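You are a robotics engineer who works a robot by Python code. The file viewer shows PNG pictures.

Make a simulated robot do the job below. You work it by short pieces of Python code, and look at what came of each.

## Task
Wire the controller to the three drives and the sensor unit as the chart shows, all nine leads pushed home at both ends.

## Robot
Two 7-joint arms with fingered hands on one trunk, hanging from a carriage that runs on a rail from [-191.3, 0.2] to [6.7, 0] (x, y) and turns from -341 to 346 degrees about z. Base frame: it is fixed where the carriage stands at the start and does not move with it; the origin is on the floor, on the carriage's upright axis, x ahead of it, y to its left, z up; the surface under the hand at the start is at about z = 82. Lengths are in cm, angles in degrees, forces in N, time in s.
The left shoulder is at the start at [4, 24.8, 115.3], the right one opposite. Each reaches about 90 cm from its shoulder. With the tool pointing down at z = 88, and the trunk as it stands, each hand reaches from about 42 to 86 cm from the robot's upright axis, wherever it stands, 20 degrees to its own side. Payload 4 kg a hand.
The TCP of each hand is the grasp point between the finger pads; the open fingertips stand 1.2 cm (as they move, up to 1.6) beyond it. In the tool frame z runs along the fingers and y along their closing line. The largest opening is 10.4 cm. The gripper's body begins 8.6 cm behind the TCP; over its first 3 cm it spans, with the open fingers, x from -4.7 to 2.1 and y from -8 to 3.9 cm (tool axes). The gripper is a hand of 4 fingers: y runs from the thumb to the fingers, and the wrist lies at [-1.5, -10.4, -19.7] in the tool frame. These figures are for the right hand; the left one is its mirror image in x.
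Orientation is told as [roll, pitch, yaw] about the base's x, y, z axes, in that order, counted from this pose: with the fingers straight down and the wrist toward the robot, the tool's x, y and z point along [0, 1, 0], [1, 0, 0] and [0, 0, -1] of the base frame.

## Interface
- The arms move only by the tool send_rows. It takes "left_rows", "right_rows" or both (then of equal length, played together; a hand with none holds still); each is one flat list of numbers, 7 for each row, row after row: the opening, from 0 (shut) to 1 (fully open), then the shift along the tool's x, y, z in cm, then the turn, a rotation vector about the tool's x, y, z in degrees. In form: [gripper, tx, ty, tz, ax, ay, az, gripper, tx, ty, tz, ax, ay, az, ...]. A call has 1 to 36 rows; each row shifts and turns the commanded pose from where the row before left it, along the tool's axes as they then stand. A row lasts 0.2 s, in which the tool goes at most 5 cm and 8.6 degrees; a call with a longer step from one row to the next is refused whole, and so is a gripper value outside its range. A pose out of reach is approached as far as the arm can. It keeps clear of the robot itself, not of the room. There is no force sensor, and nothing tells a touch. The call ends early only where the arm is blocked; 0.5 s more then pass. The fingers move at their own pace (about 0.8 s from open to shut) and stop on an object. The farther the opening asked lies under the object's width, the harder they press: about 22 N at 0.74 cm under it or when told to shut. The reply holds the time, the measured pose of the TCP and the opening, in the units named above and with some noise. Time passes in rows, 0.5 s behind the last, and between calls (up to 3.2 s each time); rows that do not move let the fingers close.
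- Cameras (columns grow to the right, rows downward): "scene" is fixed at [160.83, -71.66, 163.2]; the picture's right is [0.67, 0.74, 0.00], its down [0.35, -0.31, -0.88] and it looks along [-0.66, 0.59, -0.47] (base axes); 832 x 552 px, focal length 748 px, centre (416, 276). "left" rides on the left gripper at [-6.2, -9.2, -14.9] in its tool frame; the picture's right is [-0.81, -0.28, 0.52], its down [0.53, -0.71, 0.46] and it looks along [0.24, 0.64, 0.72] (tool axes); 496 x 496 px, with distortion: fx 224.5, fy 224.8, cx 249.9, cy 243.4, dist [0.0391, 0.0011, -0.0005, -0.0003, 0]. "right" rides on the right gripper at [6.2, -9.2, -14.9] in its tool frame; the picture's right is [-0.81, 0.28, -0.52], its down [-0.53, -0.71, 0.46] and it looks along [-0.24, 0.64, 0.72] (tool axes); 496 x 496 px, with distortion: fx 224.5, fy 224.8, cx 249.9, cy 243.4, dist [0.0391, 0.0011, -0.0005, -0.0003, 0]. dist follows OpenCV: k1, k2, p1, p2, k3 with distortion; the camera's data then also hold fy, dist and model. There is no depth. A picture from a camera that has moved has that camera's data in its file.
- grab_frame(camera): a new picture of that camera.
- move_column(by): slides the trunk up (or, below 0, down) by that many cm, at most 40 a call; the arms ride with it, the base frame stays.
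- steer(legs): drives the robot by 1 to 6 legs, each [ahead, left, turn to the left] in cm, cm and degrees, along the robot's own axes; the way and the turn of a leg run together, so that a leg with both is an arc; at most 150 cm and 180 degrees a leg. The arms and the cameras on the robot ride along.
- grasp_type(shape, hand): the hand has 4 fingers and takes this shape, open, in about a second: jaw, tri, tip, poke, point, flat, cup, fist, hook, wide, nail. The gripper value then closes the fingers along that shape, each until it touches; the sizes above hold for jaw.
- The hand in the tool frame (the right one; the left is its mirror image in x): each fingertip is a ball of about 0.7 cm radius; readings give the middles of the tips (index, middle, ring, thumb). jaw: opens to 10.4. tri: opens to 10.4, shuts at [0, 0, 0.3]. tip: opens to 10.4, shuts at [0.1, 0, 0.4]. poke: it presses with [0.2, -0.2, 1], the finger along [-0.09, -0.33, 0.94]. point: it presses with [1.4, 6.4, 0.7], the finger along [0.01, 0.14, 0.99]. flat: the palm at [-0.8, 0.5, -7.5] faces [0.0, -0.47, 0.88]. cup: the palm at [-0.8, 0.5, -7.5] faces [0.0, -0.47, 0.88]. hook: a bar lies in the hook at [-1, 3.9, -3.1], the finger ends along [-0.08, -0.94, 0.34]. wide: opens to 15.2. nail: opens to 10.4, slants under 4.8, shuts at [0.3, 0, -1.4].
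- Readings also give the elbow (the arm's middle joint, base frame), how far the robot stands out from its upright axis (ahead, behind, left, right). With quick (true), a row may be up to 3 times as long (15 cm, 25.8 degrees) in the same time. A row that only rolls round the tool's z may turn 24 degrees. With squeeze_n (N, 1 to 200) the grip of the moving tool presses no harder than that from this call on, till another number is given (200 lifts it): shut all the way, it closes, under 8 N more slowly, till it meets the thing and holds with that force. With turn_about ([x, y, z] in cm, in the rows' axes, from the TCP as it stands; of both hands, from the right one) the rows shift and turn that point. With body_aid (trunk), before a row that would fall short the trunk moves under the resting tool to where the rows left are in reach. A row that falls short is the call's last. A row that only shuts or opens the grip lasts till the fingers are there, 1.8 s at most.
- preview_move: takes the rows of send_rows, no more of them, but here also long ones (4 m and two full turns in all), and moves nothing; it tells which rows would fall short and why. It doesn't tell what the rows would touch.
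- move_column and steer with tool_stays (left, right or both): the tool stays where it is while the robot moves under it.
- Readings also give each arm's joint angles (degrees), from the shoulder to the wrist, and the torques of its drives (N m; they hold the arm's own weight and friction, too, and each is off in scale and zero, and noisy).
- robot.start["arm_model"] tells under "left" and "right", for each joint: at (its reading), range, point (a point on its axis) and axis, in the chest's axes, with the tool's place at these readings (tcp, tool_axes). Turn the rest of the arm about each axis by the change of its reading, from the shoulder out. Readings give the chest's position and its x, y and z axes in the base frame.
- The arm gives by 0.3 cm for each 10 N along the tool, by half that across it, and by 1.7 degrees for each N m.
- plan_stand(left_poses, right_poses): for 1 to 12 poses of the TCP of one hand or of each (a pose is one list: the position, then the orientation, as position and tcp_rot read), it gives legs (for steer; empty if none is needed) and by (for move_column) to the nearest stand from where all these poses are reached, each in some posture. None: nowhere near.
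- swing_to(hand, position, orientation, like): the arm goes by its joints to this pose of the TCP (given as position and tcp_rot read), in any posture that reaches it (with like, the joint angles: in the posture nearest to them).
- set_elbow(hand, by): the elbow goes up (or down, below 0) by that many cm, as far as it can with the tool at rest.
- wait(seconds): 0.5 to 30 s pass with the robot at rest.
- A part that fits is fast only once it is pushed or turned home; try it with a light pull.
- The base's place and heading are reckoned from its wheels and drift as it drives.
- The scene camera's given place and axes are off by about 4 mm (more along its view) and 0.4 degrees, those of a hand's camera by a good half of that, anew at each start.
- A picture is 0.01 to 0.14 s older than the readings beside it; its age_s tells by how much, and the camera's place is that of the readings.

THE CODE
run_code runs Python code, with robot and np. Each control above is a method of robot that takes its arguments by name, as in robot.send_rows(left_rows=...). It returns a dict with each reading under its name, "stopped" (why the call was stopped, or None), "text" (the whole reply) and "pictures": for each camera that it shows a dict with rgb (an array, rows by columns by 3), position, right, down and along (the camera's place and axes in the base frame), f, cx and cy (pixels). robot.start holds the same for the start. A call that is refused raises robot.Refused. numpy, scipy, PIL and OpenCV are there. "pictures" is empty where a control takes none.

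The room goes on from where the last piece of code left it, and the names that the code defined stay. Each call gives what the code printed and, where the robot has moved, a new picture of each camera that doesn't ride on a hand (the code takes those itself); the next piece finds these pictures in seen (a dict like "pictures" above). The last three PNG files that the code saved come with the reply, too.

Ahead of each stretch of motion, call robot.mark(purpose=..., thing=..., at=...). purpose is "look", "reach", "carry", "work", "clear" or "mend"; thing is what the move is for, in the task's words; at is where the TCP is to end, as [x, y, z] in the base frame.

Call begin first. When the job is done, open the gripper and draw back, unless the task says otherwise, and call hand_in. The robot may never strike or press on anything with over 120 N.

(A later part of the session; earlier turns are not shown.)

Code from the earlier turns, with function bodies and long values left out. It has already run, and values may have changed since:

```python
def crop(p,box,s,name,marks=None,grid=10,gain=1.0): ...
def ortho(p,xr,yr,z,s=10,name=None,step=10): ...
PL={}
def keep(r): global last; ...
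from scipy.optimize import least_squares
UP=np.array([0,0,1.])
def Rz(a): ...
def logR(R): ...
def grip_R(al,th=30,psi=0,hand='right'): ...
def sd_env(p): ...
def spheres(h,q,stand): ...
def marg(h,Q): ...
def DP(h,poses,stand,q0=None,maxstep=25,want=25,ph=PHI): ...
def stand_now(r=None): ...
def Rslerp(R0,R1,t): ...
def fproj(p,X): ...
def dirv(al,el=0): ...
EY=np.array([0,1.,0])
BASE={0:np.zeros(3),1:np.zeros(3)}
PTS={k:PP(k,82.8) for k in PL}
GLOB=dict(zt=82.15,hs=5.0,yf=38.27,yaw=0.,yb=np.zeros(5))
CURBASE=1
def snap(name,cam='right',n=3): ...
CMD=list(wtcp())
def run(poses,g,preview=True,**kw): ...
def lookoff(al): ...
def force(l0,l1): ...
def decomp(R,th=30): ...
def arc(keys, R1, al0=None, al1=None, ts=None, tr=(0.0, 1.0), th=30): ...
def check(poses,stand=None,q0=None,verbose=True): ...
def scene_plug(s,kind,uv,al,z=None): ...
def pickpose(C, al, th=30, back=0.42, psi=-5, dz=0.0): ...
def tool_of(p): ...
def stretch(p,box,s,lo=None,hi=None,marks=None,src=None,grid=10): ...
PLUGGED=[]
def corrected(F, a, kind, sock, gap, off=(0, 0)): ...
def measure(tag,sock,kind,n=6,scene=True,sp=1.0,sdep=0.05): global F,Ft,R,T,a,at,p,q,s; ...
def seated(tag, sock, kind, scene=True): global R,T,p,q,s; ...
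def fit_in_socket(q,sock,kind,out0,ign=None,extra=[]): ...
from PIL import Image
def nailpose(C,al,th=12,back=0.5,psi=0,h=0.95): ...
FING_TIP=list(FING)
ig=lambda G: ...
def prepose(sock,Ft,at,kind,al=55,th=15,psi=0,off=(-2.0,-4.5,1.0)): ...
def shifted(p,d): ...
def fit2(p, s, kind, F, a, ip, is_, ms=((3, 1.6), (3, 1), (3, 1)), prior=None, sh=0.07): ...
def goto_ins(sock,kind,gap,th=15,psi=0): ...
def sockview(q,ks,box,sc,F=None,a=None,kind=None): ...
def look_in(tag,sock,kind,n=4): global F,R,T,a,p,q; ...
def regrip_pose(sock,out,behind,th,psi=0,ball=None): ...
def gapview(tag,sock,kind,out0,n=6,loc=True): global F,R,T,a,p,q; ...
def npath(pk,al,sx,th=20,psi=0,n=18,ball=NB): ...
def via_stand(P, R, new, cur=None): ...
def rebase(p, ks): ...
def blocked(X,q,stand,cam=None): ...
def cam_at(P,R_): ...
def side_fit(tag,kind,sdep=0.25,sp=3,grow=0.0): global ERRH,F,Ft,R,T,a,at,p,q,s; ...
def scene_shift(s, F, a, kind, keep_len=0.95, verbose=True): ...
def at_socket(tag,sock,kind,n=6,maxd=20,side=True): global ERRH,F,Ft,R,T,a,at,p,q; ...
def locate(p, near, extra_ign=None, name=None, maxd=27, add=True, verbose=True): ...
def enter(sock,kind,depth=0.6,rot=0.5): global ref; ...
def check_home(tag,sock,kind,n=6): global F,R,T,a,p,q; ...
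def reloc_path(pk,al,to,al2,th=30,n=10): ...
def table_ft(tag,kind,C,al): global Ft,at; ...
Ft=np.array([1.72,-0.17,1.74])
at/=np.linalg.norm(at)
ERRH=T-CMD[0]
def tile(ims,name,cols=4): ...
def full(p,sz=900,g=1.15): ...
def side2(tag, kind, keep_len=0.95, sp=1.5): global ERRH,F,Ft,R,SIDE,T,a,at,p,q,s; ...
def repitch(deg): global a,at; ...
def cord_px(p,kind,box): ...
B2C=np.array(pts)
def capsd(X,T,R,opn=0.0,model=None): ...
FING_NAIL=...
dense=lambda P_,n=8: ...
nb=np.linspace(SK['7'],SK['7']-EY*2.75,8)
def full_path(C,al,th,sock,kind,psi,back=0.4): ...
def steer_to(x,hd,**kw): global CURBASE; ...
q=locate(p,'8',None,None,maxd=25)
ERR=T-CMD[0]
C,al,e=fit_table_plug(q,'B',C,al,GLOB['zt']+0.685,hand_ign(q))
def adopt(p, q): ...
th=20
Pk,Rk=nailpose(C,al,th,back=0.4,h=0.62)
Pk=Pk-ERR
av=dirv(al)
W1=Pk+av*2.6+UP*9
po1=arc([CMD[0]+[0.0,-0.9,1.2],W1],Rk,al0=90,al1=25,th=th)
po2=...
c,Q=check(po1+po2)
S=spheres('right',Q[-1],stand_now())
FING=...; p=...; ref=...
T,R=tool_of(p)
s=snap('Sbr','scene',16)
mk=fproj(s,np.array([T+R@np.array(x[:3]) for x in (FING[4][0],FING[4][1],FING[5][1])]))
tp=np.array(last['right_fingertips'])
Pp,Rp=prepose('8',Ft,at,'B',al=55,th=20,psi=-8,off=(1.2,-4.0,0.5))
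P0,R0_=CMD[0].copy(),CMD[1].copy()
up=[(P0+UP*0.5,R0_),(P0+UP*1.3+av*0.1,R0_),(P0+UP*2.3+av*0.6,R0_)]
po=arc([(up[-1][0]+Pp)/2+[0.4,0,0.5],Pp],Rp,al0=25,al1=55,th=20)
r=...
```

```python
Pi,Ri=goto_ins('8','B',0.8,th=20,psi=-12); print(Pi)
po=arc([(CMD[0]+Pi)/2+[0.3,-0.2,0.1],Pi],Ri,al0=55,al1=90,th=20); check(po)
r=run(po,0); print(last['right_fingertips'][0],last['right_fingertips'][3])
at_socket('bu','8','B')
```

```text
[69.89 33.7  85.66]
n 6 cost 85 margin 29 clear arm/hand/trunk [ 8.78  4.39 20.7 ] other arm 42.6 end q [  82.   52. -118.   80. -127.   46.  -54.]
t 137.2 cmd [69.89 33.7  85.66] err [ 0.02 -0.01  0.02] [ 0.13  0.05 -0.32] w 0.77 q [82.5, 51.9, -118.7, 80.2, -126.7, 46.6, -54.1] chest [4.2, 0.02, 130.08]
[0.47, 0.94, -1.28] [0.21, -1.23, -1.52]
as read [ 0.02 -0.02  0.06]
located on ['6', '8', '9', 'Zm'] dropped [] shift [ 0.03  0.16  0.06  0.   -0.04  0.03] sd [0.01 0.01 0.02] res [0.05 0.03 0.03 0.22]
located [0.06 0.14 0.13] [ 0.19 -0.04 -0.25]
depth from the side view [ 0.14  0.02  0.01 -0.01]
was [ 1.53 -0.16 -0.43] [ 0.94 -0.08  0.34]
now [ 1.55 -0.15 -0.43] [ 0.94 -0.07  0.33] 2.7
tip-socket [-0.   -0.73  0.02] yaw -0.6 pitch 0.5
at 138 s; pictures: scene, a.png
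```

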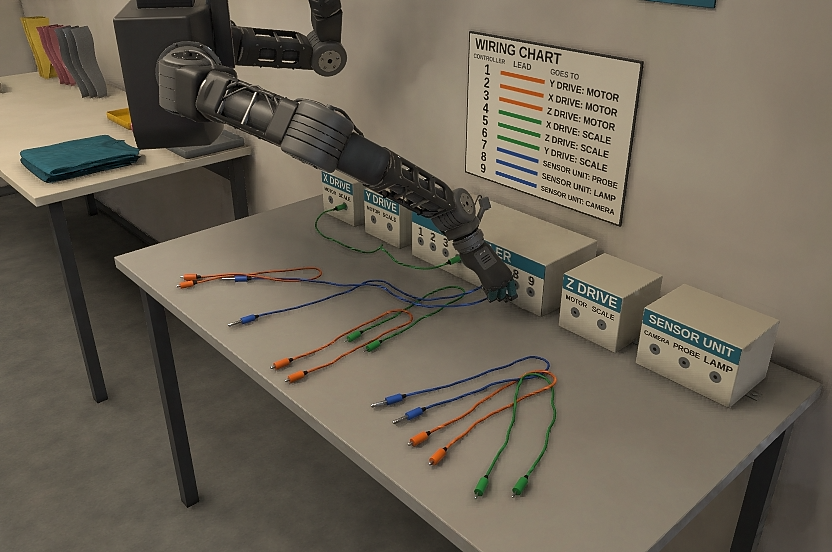

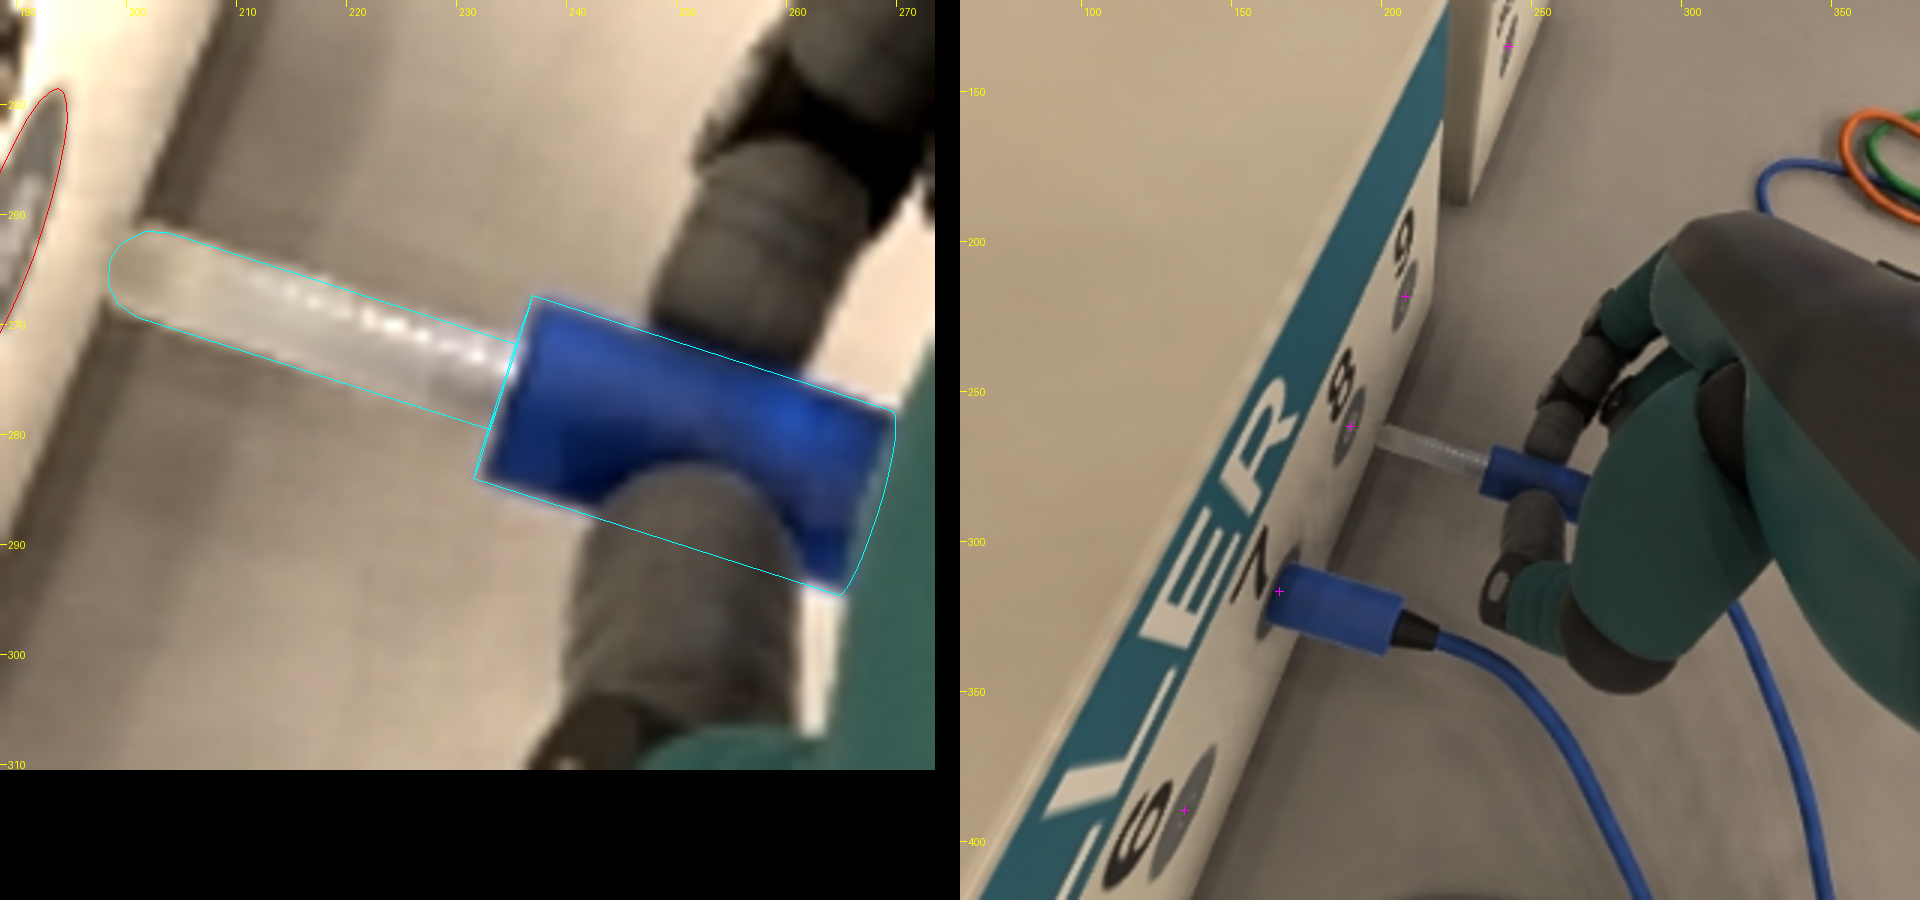

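```python
robot.mark(purpose='work',thing='blue lead, push the plug into controller socket 8',at=[69.9,37.4,85.7])
f=enter('8','B',depth=0.8,rot=1.0)
def shove(dy,dx=0,dz=0,step=0.45):
    P0=CMD[0].copy(); n=max(1,int(np.ceil(abs(dy)/step-1e-6)))
    run([(P0+np.array([dx,dy,dz])*(i+1)/n,CMD[1]) for i in range(n)],0); f=force(ref,last)[0]
    print('   F',f,'tips',last['right_fingertips'][0],last['right_fingertips'][3]); return f
if f[1]>-5.5:
    f=shove(1.8,-0.25,0.08)
gapview('bv','8','B',1.0)
```

```text
t 138.8 cmd [69.94 35.22 85.69] err [ 0.14 -0.1  -0.06] [-0.02 -0.    0.09] w 0.77 q [82.0, 49.2, -118.2, 76.7, -124.4, 46.5, -56.8] chest [4.2, 0.03, 130.08]
F [ 0.03 -0.12  0.14] [[0.47, 0.94, -1.28], [-0.9, -0.22, -5.86], [-2.48, -0.33, -6.6], [0.32, -1.32, -1.52]]
t 140.2 cmd [69.69 37.02 85.77] err [ 0.28 -0.41 -0.04] [-0.13 -0.19 -0.19] w 0.73 q [81.6, 46.5, -117.4, 73.6, -122.8, 47.1, -57.7] chest [4.2, -0.03, 130.08]
   F [ 1.42 -3.9  -1.93] tips [0.47, 0.94, -1.28] [0.07, -1.22, -1.53]
camera before the face 0.46 T-CMD [ 0.2  -0.26 -0.03] out, yaw, pitch [ 1.19 -2.52  0.23]
at 140 s; pictures: scene, a.png
```

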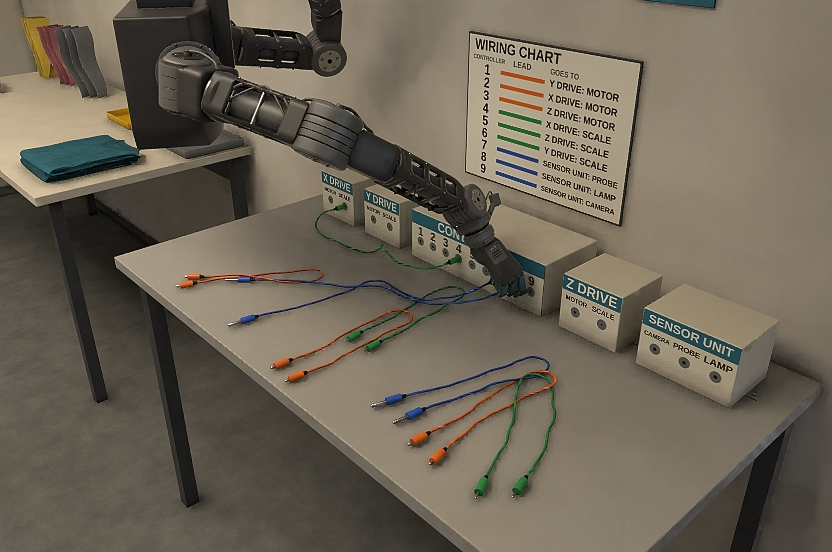

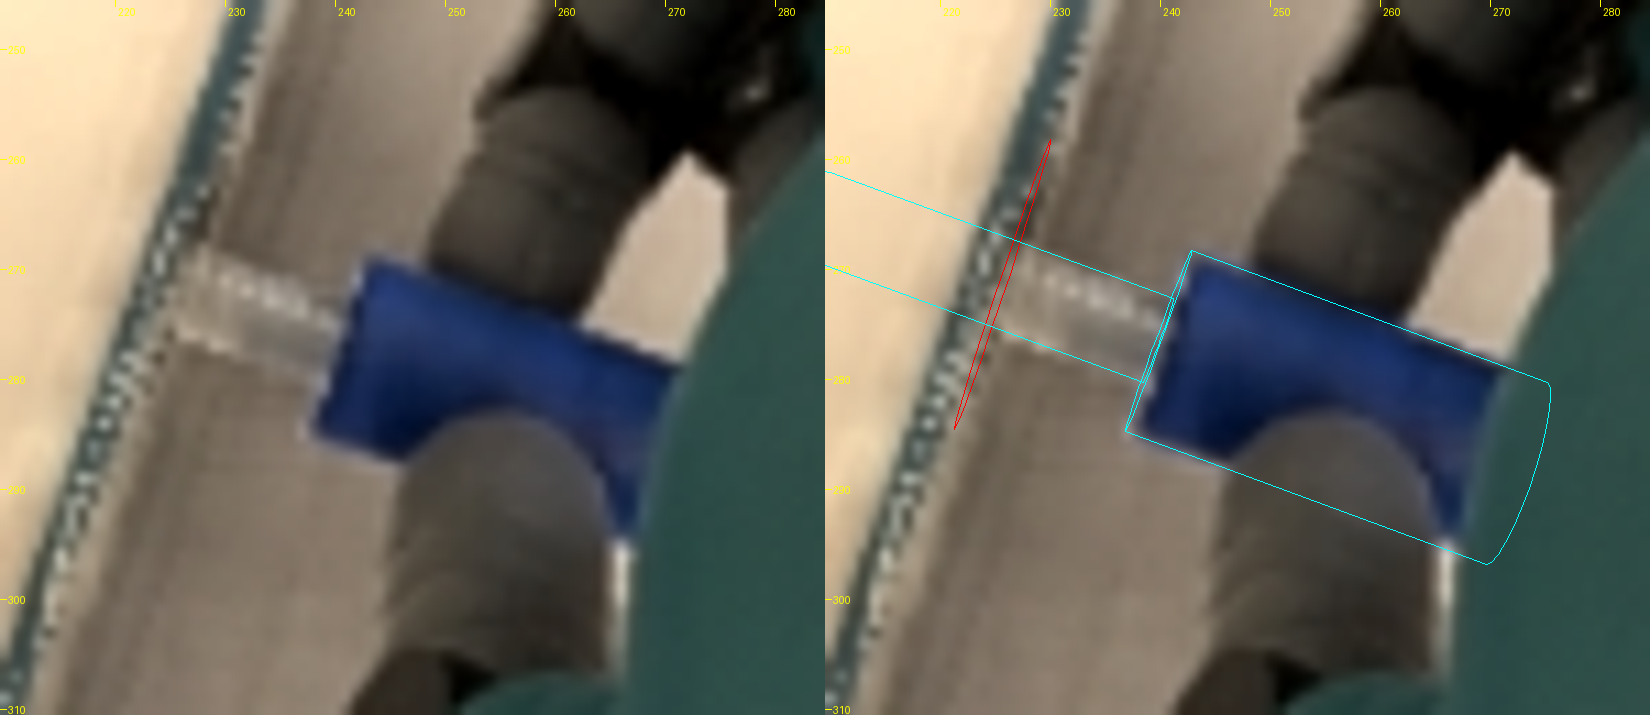

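```python
NB=np.array([0.35,-0.03,-1.25]); dRH=np.eye(3)
Pg,Rg=regrip_pose('8',1.2,2.1,22,-17); print(Pg-CMD[0], 'plug 7',(capsd(nb,Pg+ERRH+EY*1.2,Rg,0.0,FING_NAIL)[:6]-0.685).round(2))
P0,R0_=CMD[0].copy(),CMD[1]
r=run([(P0,R0_),((P0+Pg)/2,Rslerp(R0_,Rg,.5)),(Pg,Rg)],0.18)
ref=dict(last); p0=snap('Rbw',n=2)
r=keep(robot.send_rows(right_rows=[0,0,0,0,0,0,0])); print('F',force(ref,last)[0],last['right_fingertips'][0],last['right_fingertips'][3],last['right_gripper_width'])
f=shove(2.1,-0.28,0.12)
gapview('bx','8','B',0.2); tile([Image.open('a.png').copy(),crop(p0,(200,240,300,320),9,None,gain=1.5)],'a.png',1)
```

```text
[ 0.04 -1.48 -0.41] plug 7 [4.06 5.7  7.25 0.34 0.34 1.98]
t 141.9 cmd [69.73 35.54 85.36] err [ 0.04 -0.03 -0.06] [ 0.    0.2  -0.01] w 1.79 q [80.3, 50.9, -116.3, 74.8, -117.8, 39.4, -64.4] chest [4.21, 0.04, 130.08]
F [-0.7  -0.96 -1.99] [0.35, 0.92, -1.48] [0.24, -1.11, -1.58] 0.68
t 145.1 cmd [69.45 37.64 85.48] err [ 0.35 -0.77 -0.28] [-0.38  0.   -0.49] w 0.68 q [79.8, 48.0, -115.5, 71.5, -116.2, 40.1, -65.2] chest [4.14, -0.2, 130.14]
   F [ -1.61 -12.26  -0.81] tips [0.35, 0.92, -1.48] [-0.08, -1.18, -1.68]
located on ['6', '9'] dropped [] shift [ 0.03 -0.01  0.03  0.    0.   -0.05] sd [0.01 0.01 0.02] res [0.01 0.01]
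camera before the face 1.60 T-CMD [ 0.31 -0.65 -0.16] out, yaw, pitch [0.06 2.15 0.17]
at 145 s; pictures: scene, a.png
```

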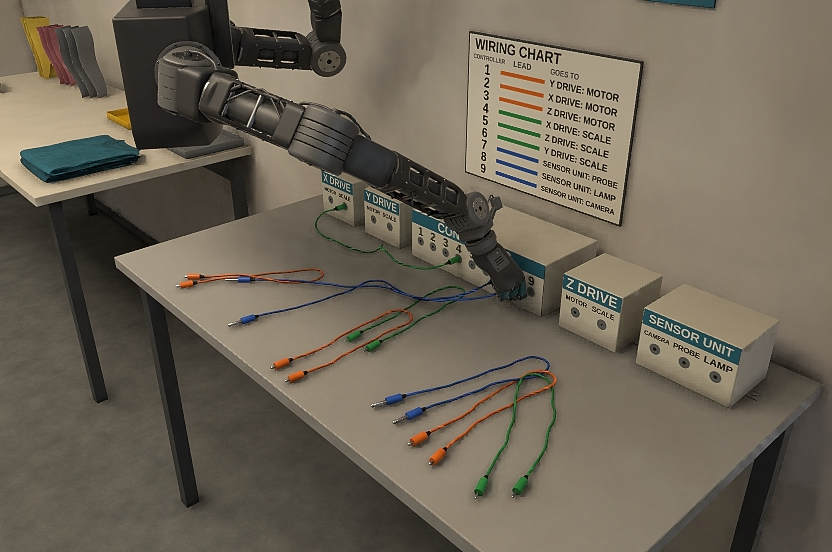

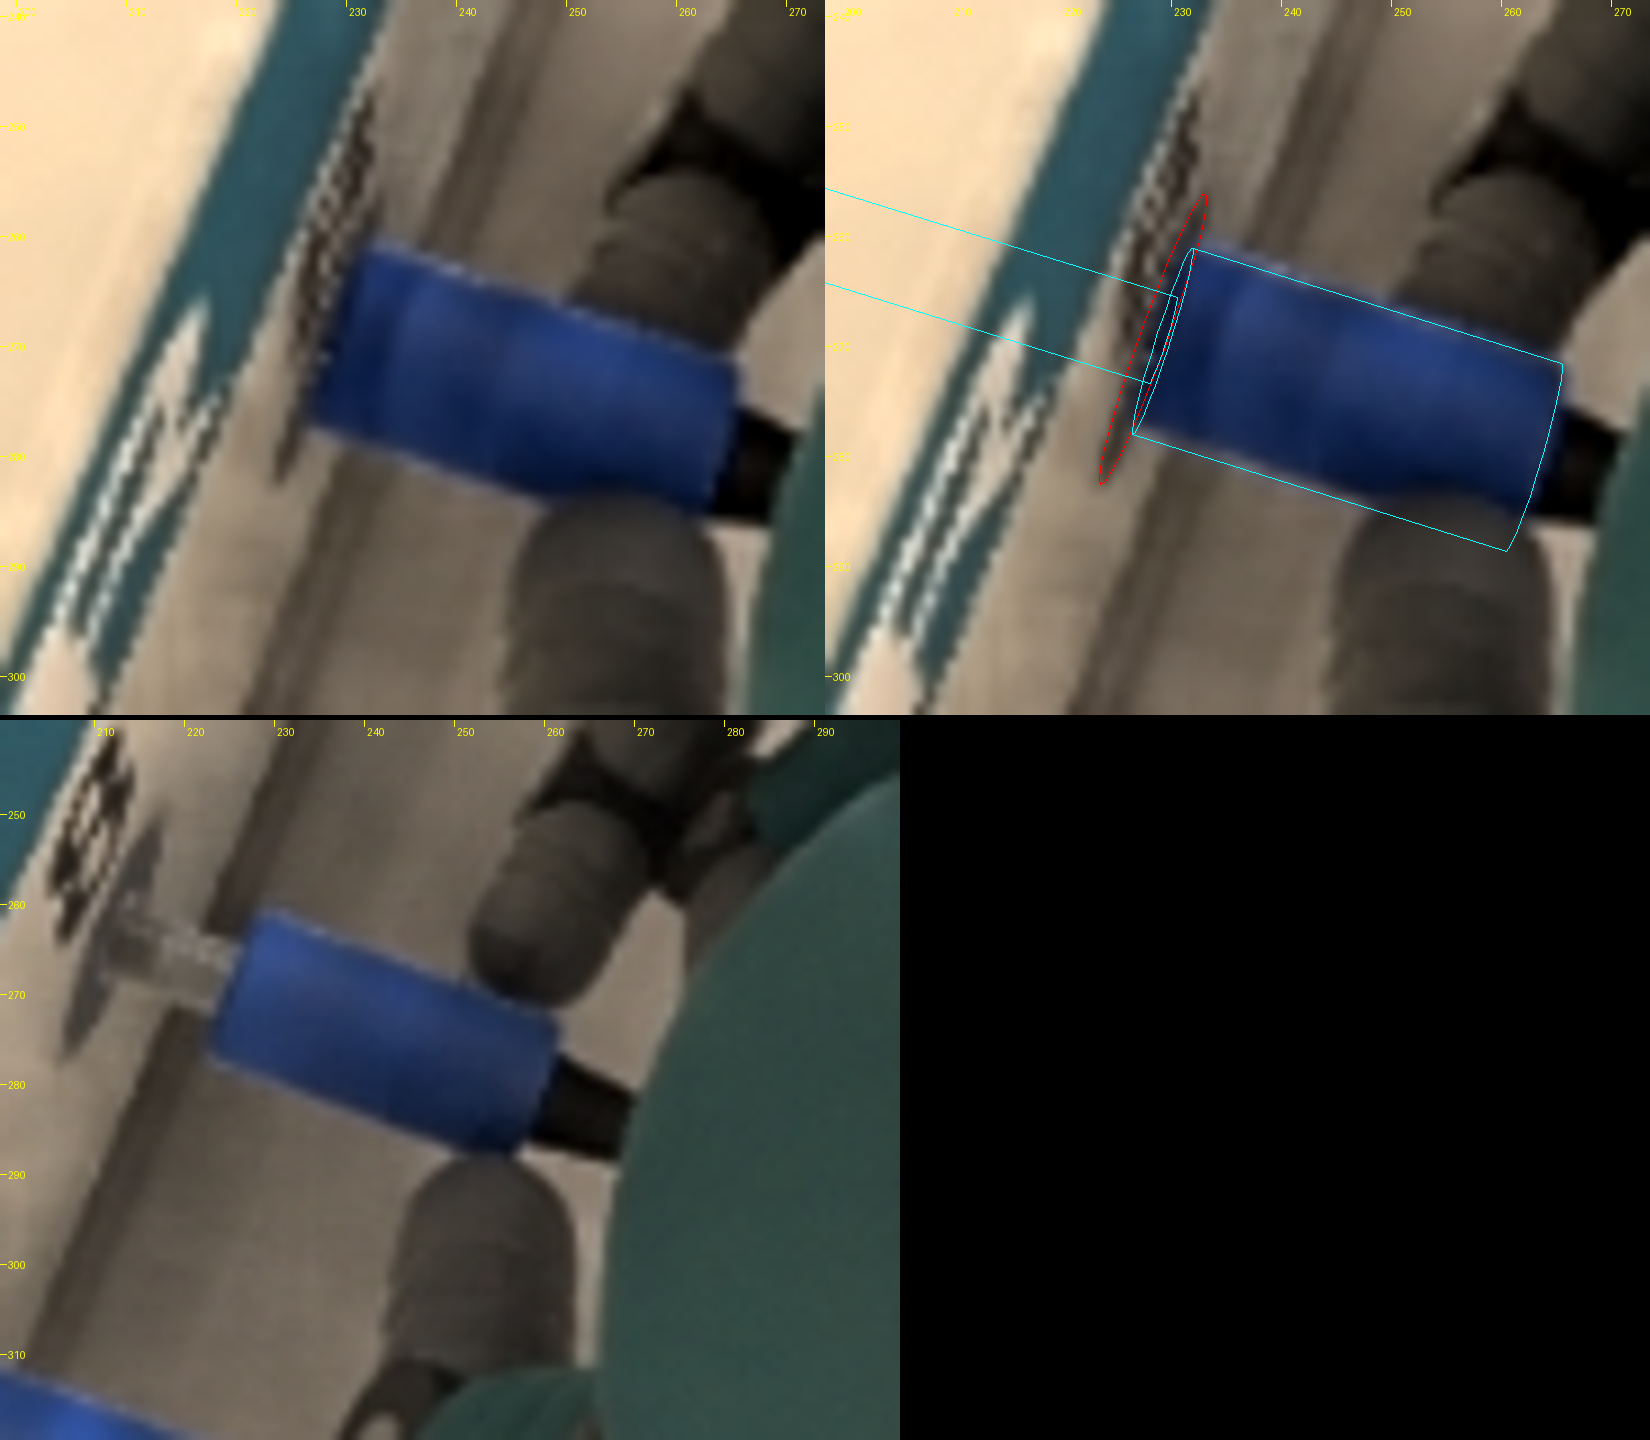

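```python
f=shove(0.45,-0.2,0.0); o1=gapview('by','8','B',0.03)
f=shove(-1.5,0.42,-0.12,step=0.75); o2=gapview('bz','8','B',0.03)
```

```text
t 145.6 cmd [69.25 38.09 85.48] err [ 0.55 -1.09 -0.27] [-0.57  0.   -0.53] w 0.69 q [79.7, 47.5, -115.4, 71.0, -116.1, 40.3, -65.2] chest [4.12, -0.24, 130.04]
   F [ -0.6  -15.77  -1.03] tips [0.35, 0.92, -1.48] [-0.01, -1.11, -1.7]
located on ['6', '9'] dropped [] shift [ 0.    0.05 -0.05 -0.   -0.    0.05] sd [0.01 0.01 0.02] res [0.02 0.02]
camera before the face 1.40 T-CMD [ 0.47 -0.99 -0.32] out, yaw, pitch [ 0.01 -0.08  0.44]
t 146.4 cmd [69.67 36.59 85.36] err [ 0.09  0.2  -0.03] [-0.    0.1   0.19] w 0.63 q [79.8, 49.1, -115.5, 72.6, -116.8, 39.7, -65.2] chest [4.01, -0.06, 130.08]
   F [ 1.64  3.01 -7.38] tips [0.3, 0.9, -1.33] [0.24, -1.19, -1.64]
located on ['6', '9'] dropped [] shift [ 0.04  0.01 -0.03 -0.   -0.    0.05] sd [0.01 0.01 0.02] res [0.02 0.01]
camera before the face 1.84 T-CMD [0.02 0.28 0.05] out, yaw, pitch [ 0.02  1.28 -0.07]
at 146 s; pictures: scene, a.png
```

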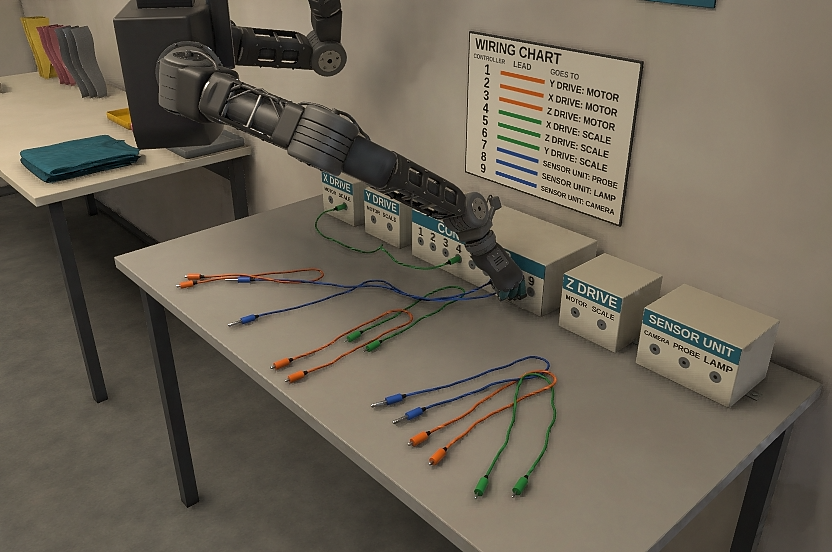

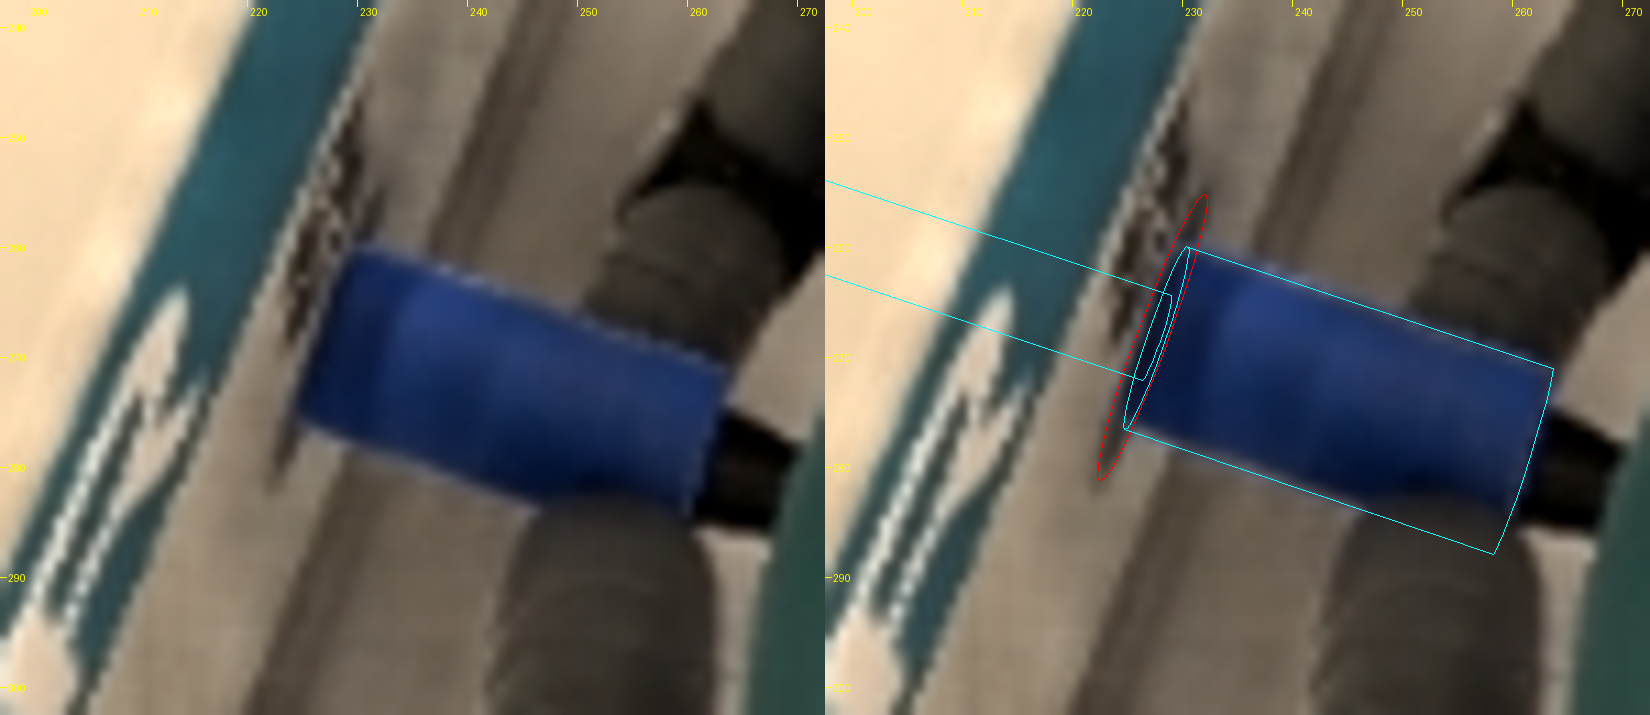

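```python
PLUGGED.append('8')
s=snap('Sca','scene',20)
uv=fproj(s,np.array([20,3,82.]))[0]
tile([ortho(s,(4,66),(-16,34),GLOB['zt']+0.25,22,None,5),stretch(s,(uv[0]-75,uv[1]-25,uv[0]+95,uv[1]+20),8)],'a.png',1)
for k,uvk,al_ in (('O1a',(181,278),-115),('O1b',(186,286),-97),('B1a',(245,280),-125)):
    print(k,scene_plug(s,k[0],uvk,al_))
```

```text
O1a (array([10.63, -9.12, 82.39]), np.float64(-117.0426265224279), np.float64(9.783942764089577))
O1b (array([ 14.67, -10.08,  82.39]), np.float64(-107.14720527511632), np.float64(7.717696195016357))
B1a (array([21.55,  0.87, 82.39]), np.float64(-131.11545591883075), np.float64(10.409046620127391))
at 146 s; pictures: a.png
```

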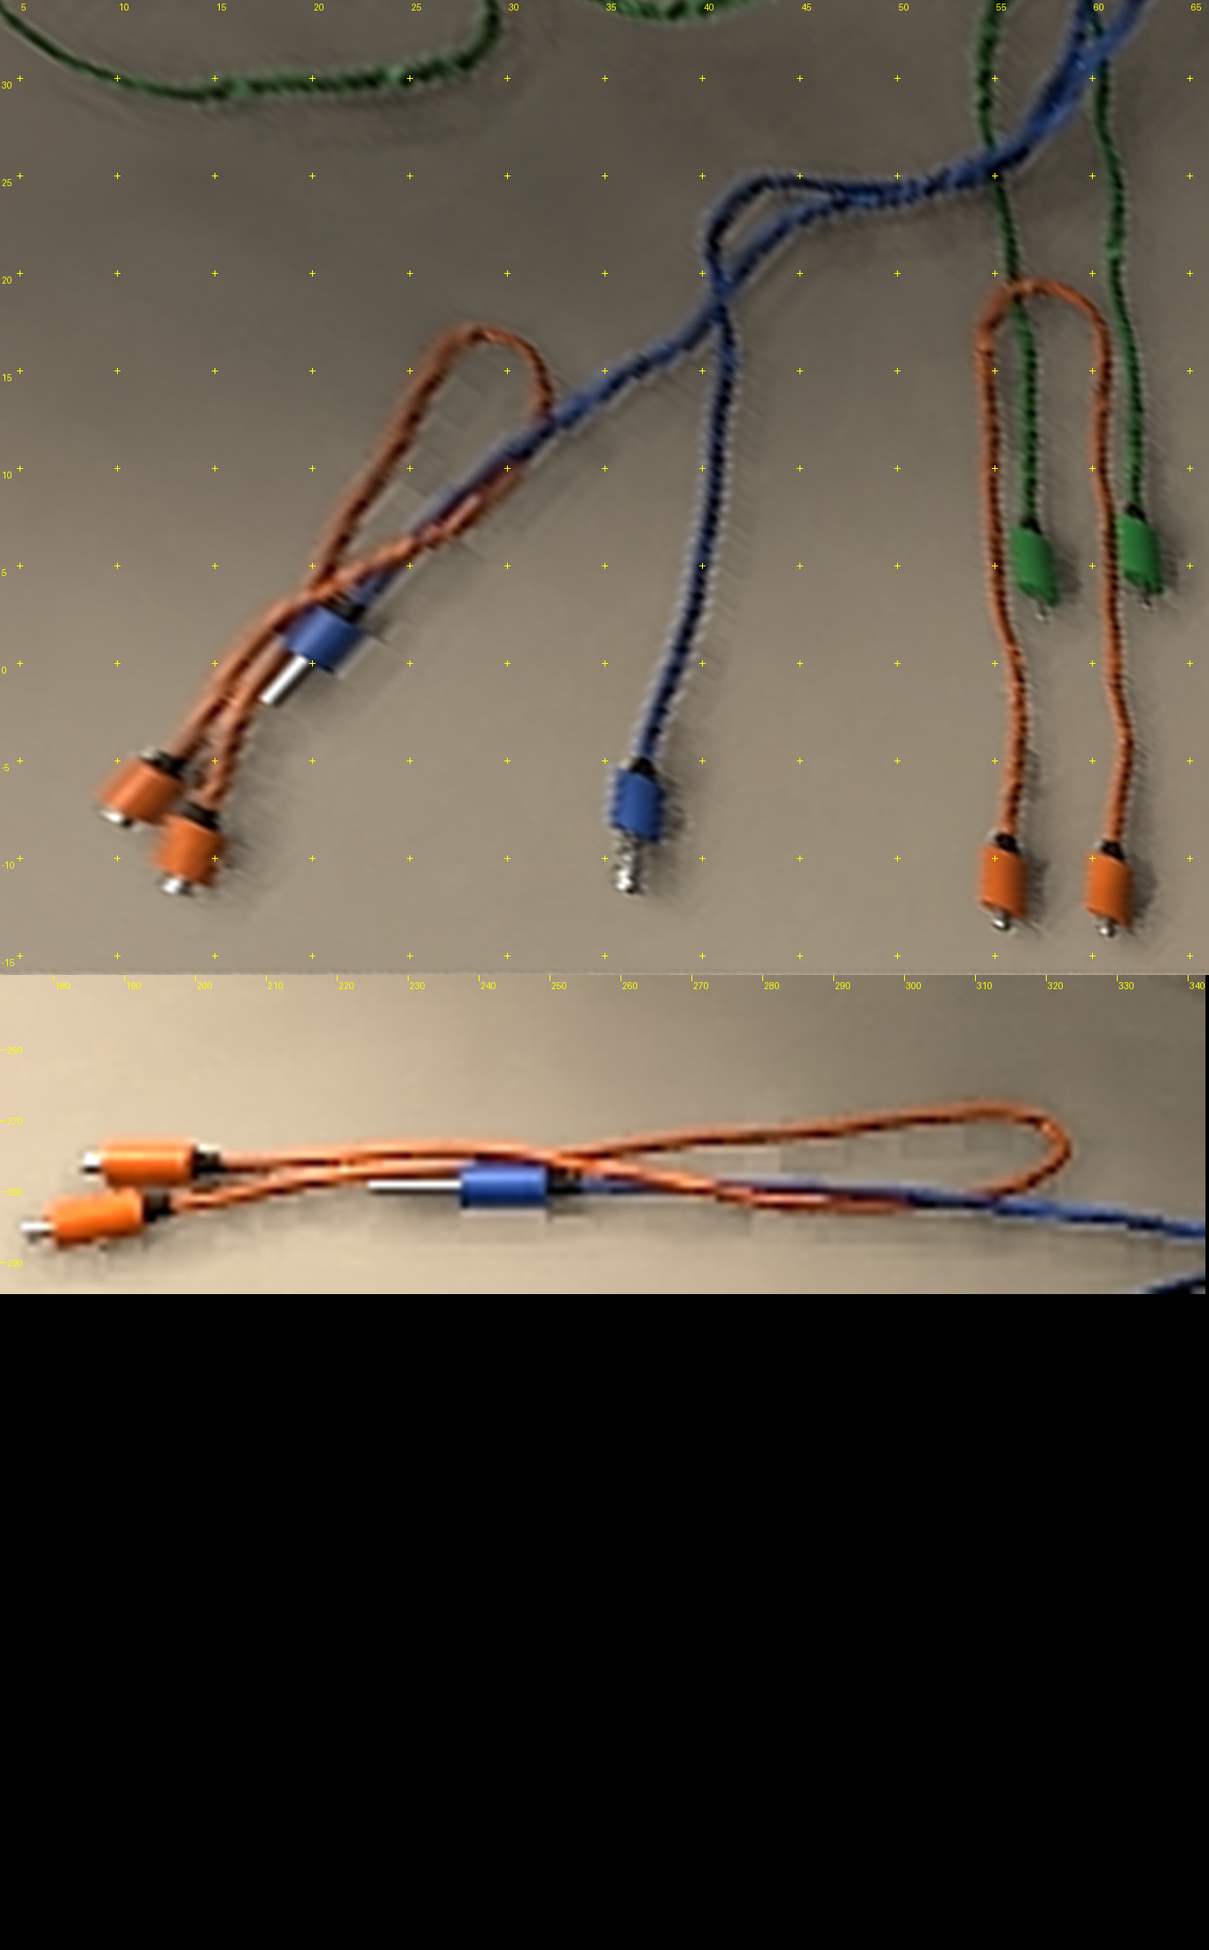

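```python
for k,uvk,al_ in (('O1a',(193.5,275.7),-133),('O1b',(186,283.5),-110),('B1a',(243.5,279.3),-131)):
    C_,a_,e=scene_plug(s,k[0],uvk,al_); print(k,C_,a_,e); PTS[k]=C_; PL[k]=(C_,a_)
def rev_path(C,al,to,al2,th=5,n=8):
    return [(np.array([C[0]+(to[0]-C[0])*t,C[1]+(to[1]-C[1])*t,81+10*np.sin(np.pi*t)]),grip_R(al+180+(al2-al)*t,th)) for t in np.linspace(0,1,n)]
for st_ in [(-29,45,130),(-33,45,130),(-25,45,130),(-29,35,130)]:
    out=[]
    for pa in (rev_path(PTS['O1a'],PL['O1a'][1],(30,-13.3),-95),full_path(PTS['O1b'],PL['O1b'][1],20,'Xm','O',0),[nailpose(PTS['B1a'],PL['B1a'][1],20)]):
        r=DP('right',pa,st_,None); out.append(None if r is None else (round(r[0]),int(marg('right',r[1]).min()),np.round(r[1][0]).astype(int).tolist()))
    print(st_,*out,sep='\n    ')
```

```text
O1a [12.39 -6.94 82.39] -130.8016665856578 15.56593841498793
O1b [ 14.66 -10.08  82.39] -107.42044664777522 7.111220221373238
B1a [21.56  0.86 82.39] -131.2286638181551 10.547245299357312
(-29, 45, 130)
    (447, 0, [-40, 5, -3, 131, -36, -87, 94])
    (616, 18, [45, 80, -83, 107, -71, 77, 85])
    (0, 30, [71, 62, -114, 81, 134, -63, -93])
(-33, 45, 130)
    (318, 6, [-35, 5, 2, 128, -32, -87, 89])
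    (602, 17, [73, 78, -112, 100, -64, 76, 79])
    (0, 26, [71, 58, -115, 71, 137, -68, -98])
(-25, 45, 130)
    None
    (637, 18, [64, 82, -107, 114, -71, 70, 88])
    (0, 32, [70, 65, -114, 90, 130, -58, -88])
(-29, 35, 130)
    (314, 6, [-32, 4, -10, 126, -39, -87, 87])
    (640, 16, [76, 65, -114, 100, -65, 76, 83])
    (0, 29, [72, 46, -115, 71, 134, -68, -93])
at 146 s; pictures: none, as the robot has not moved
```

```python
q0=np.array(last['right_joint angles']); Pc,Rc=CMD[0].copy(),CMD[1].copy()
def turn_path(P0,al0,P1,al1,th0=20,th1=20,h=6):
    n=max(3,int(abs(al1-al0)/9),int(np.linalg.norm(P1-P0)/4.5))
    return [(P0+(P1-P0)*t+UP*h*np.sin(np.pi*t),grip_R(al0+(al1-al0)*t,th0+(th1-th0)*t)) for t in np.linspace(0,1,n)]
res=[]
for x in (-50,-45,-40,-35):
    for hd in (20,30,40,50):
        for zc in (130,138):
            pa=rev_path(PTS['O1a'],-131,(30,-13.3),-95,th=10)
            pa+=turn_path(pa[-1][0]+UP*4,85,PTS['O1b']+UP*4,-107,10,20)+full_path(PTS['O1b'],-107,20,'Xm','O',0)
            r=DP('right',pa,(x,hd,zc),np.array([90,20,-120,100,-120,95,10.]))
            if r and r[0]<1e5: res.append((round(r[0]),(x,hd,zc),int(marg('right',r[1]).min()),np.round(r[1][0]).astype(int).tolist(),np.round(r[1][7]).astype(int).tolist()))
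for r in sorted(res)[:8]: print(r)
```

```text
(4498, (-40, 20, 130), 7, [88, 32, -139, 106, -140, 73, -15], [79, 50, -124, 80, -147, 31, -73])
(4728, (-35, 20, 130), 6, [86, 32, -140, 113, -142, 79, -9], [75, 56, -118, 91, -156, 38, -70])
(4838, (-45, 30, 130), 9, [87, 48, -138, 107, -143, 72, -19], [73, 61, -116, 77, -144, 28, -79])
(4856, (-40, 30, 130), 3, [89, 44, -143, 114, -143, 75, -10], [73, 67, -117, 89, -154, 34, -70])
(5342, (-35, 30, 130), 1, [86, 43, -143, 120, -145, 81, -4], [72, 71, -118, 99, -162, 39, -63])
(5473, (-40, 30, 138), 0, [78, 37, -143, 100, -146, 69, -5], [59, 58, -110, 75, -163, 28, -62])
(6093, (-35, 20, 138), 0, [77, 25, -142, 100, -145, 73, -6], [63, 48, -114, 77, -164, 33, -63])
(6397, (-45, 40, 138), 1, [75, 52, -140, 100, -149, 67, -8], [52, 66, -104, 70, -163, 23, -60])
at 146 s; pictures: none, as the robot has not moved
```

```python
res=[]
for x in (-42,-37,-32):
    for hd in (30,38,45):
        pa=reloc_path(PTS['O1a'],-131,(30,-13.3),-95)
        pa+=turn_path(pa[-1][0]+UP*4,-95,PTS['O1b']+UP*4,-107,30,20)+full_path(PTS['O1b'],-107,20,'Xm','O',0)
        r=DP('right',pa,(x,hd,130.2),np.array([70,60,-115,100,-60,70,95.]))
        r2=DP('right',[nailpose(PTS['B1a'],-131,20)],(x,hd,130.2),np.array([70,60,-115,80,-50,70,85.]))
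        if r and r[0]<1e5: res.append((round(r[0]),(x,hd),int(marg('right',r[1]).min()),np.round(r[1][0]).astype(int).tolist(),np.round(r[1][9]).astype(int).tolist(),None if r2 is None else np.round(r2[1][0]).astype(int).tolist()))
for r in sorted(res)[:6]: print(r)
NEW=(-37,38.0,stand_now()[2])
Pk,Rk=pickpose(PTS['O1a'],-131,psi=-1,dz=-0.2); Pl=Pk+lookoff(-131)+UP*2.5
Pv,Rv=via_stand(Pl,Rk,NEW); print(Pl,Pv,decomp(Rv)[0])
P0,R0_=CMD[0].copy(),CMD[1].copy()
po=arc([P0+[0,-1.3,1.6],P0+[-0.5,-5,5],(P0+Pv)/2+[1,-3,7],Pv],Rv,al0=90,al1=-109,th=25,tr=(0.08,1.0)); check(po); print(np.round([x[0] for x in po[:5]],1))
```

```text
[15.95 -5.   88.97] [55.03 15.02 88.97] -109.2
n 27 cost 666 margin 18 clear arm/hand/trunk [11.33  3.47 20.01] other arm 42.6 end q [  85.   56. -124.   76.  -43.   80.   91.]
[[69.7 35.2 87.1]
 [69.6 34.3 88.1]
 [69.5 33.4 88.9]
 [69.4 32.6 89.6]
 [69.2 31.7 90.3]]
at 146 s; pictures: none, as the robot has not moved
```

```python
for x in (-40,-34,-28,-22):
    for hd in (30,38,45):
        st_=(x,hd,130.2); out=[]
        for pa,qq in ((reloc_path(PTS['O1a'],-131,(30,-13.3),-95,n=16),[70,60,-115,100,-60,70,95.]),(full_path(PTS['O1b'],-107,20,'Xm','O',0),[70,60,-115,100,-60,70,85.]),([nailpose(PTS['B1a'],-131,20)],[70,60,-115,80,-50,70,85.])):
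            r=DP('right',pa,st_,np.array(qq)); out.append(None if r is None else (round(r[0]),int(marg('right',r[1]).min()),np.round(r[1][0]).astype(int).tolist(),int(r[1][-1][3])))
        print(st_[:2],*out)
```

```text
(-40, 30) None (2359, 17, [74, 48, -109, 69, -61, 89, 68], 69) None
(-40, 38) None (1524, 18, [78, 60, -116, 78, -58, 84, 69], 78) (3589, 28, [67, 34, -110, 32, -40, 86, 71], 31)
(-40, 45) None (1361, 17, [75, 72, -113, 84, -60, 82, 70], 85) (1580, 34, [66, 49, -108, 47, -42, 81, 74], 46)
(-34, 30) None (1219, 14, [74, 54, -109, 85, -64, 84, 77], 74) (2118, 35, [69, 31, -111, 47, -45, 80, 79], 46)
(-34, 38) (655, 16, [70, 61, -113, 84, -51, 72, 93], 35) (827, 18, [78, 65, -117, 92, -62, 78, 77], 82) (688, 37, [69, 46, -110, 60, -45, 74, 82], 59)
(-34, 45) (665, 18, [73, 70, -119, 90, -49, 68, 91], 48) (1011, 17, [72, 77, -112, 97, -64, 77, 77], 88) (233, 32, [71, 57, -114, 68, -42, 69, 81], 68)
(-28, 30) (402, 19, [72, 53, -116, 90, -54, 69, 99], 49) (1094, 11, [79, 56, -118, 97, -63, 76, 83], 77) (609, 35, [71, 39, -111, 67, -49, 70, 88], 67)
(-28, 38) (244, 21, [68, 65, -113, 96, -56, 66, 100], 61) (802, 18, [77, 69, -117, 104, -66, 73, 84], 83) (138, 37, [69, 52, -109, 77, -50, 66, 90], 76)
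(-28, 45) (549, 22, [71, 74, -119, 101, -54, 61, 98], 69) (1214, 17, [67, 80, -109, 109, -68, 72, 85], 89) (104, 32, [70, 62, -114, 83, -47, 62, 88], 83)
(-22, 30) (306, 21, [71, 56, -117, 101, -59, 62, 106], 69) (1812, 6, [78, 59, -120, 108, -67, 70, 90], 78) (438, 35, [70, 44, -112, 82, -54, 63, 96], 81)
(-22, 38) (477, 24, [65, 67, -113, 107, -61, 60, 107], 78) (1482, 12, [74, 71, -118, 114, -71, 68, 92], 83) (400, 29, [73, 55, -117, 90, -51, 57, 95], 89)
(-22, 45) (972, 23, [67, 76, -118, 111, -60, 55, 105], 84) (2028, 16, [59, 82, -104, 118, -74, 67, 92], 89) (627, 33, [69, 66, -114, 95, -53, 55, 96], 95)
at 146 s; pictures: none, as the robot has not moved
```

```python
NEW=(-28,38.0,stand_now()[2])
Pv,Rv=via_stand(Pl,Rk,NEW)
po=arc([P0+[0,-1.3,1.6],P0+[-0.5,-5,5],(P0+Pv)/2+[1,-3,7],Pv],Rv,al0=90,al1=-109,th=25,tr=(0.1,1.0)); c=check(po)
robot.mark(purpose='clear',thing='blue lead, plug in controller socket 8',at=[float(v) for v in po[4][0]])
r=run([(P0,R0_)]+po[:5],0.18)
robot.mark(purpose='reach',thing='orange lead, the end that wraps the blue lead',at=[float(v) for v in Pk])
r=run(po[5:],0.3)
r=keep(robot.grasp_type(shape='tip',hand='right')); FING=FING_TIP
steer_to(NEW[0],NEW[1])
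p=snap('Rcb',n=6); s=snap('Scb','scene',4); full(p,1240).save('c.png')
```

```text
n 27 cost 687 margin 19 clear arm/hand/trunk [12.01  3.49 20.46] other arm 42.6 end q [  87.   63. -126.   97.  -48.   69.  101.]
t 149.4 cmd [68.68 30.27 91.07] err [ 0.02 -0.1   0.07] [-0.17  0.13 -0.17] w 1.94 q [86.0, 58.9, -115.0, 94.4, -128.4, 64.9, -28.1] chest [4.07, -0.1, 130.16]
t 154.2 cmd [46.67 11.68 88.97] err [ 0.1  -0.05  0.08] [-0.32  0.   -0.21] w 3.07 q [66.8, 67.1, -99.8, 97.4, -58.3, 76.6, 106.8] chest [4.25, -0.09, 130.03]
157.6 None [-27.77, -0.11, 38.2] [-27.76, 0.04, 130.02] tcp [16.2  -4.8  89.19] q [66.8, 67.1, -99.7, 97.3, -58.3, 76.7, 106.7]
at 159 s; pictures: scene, c.png
```

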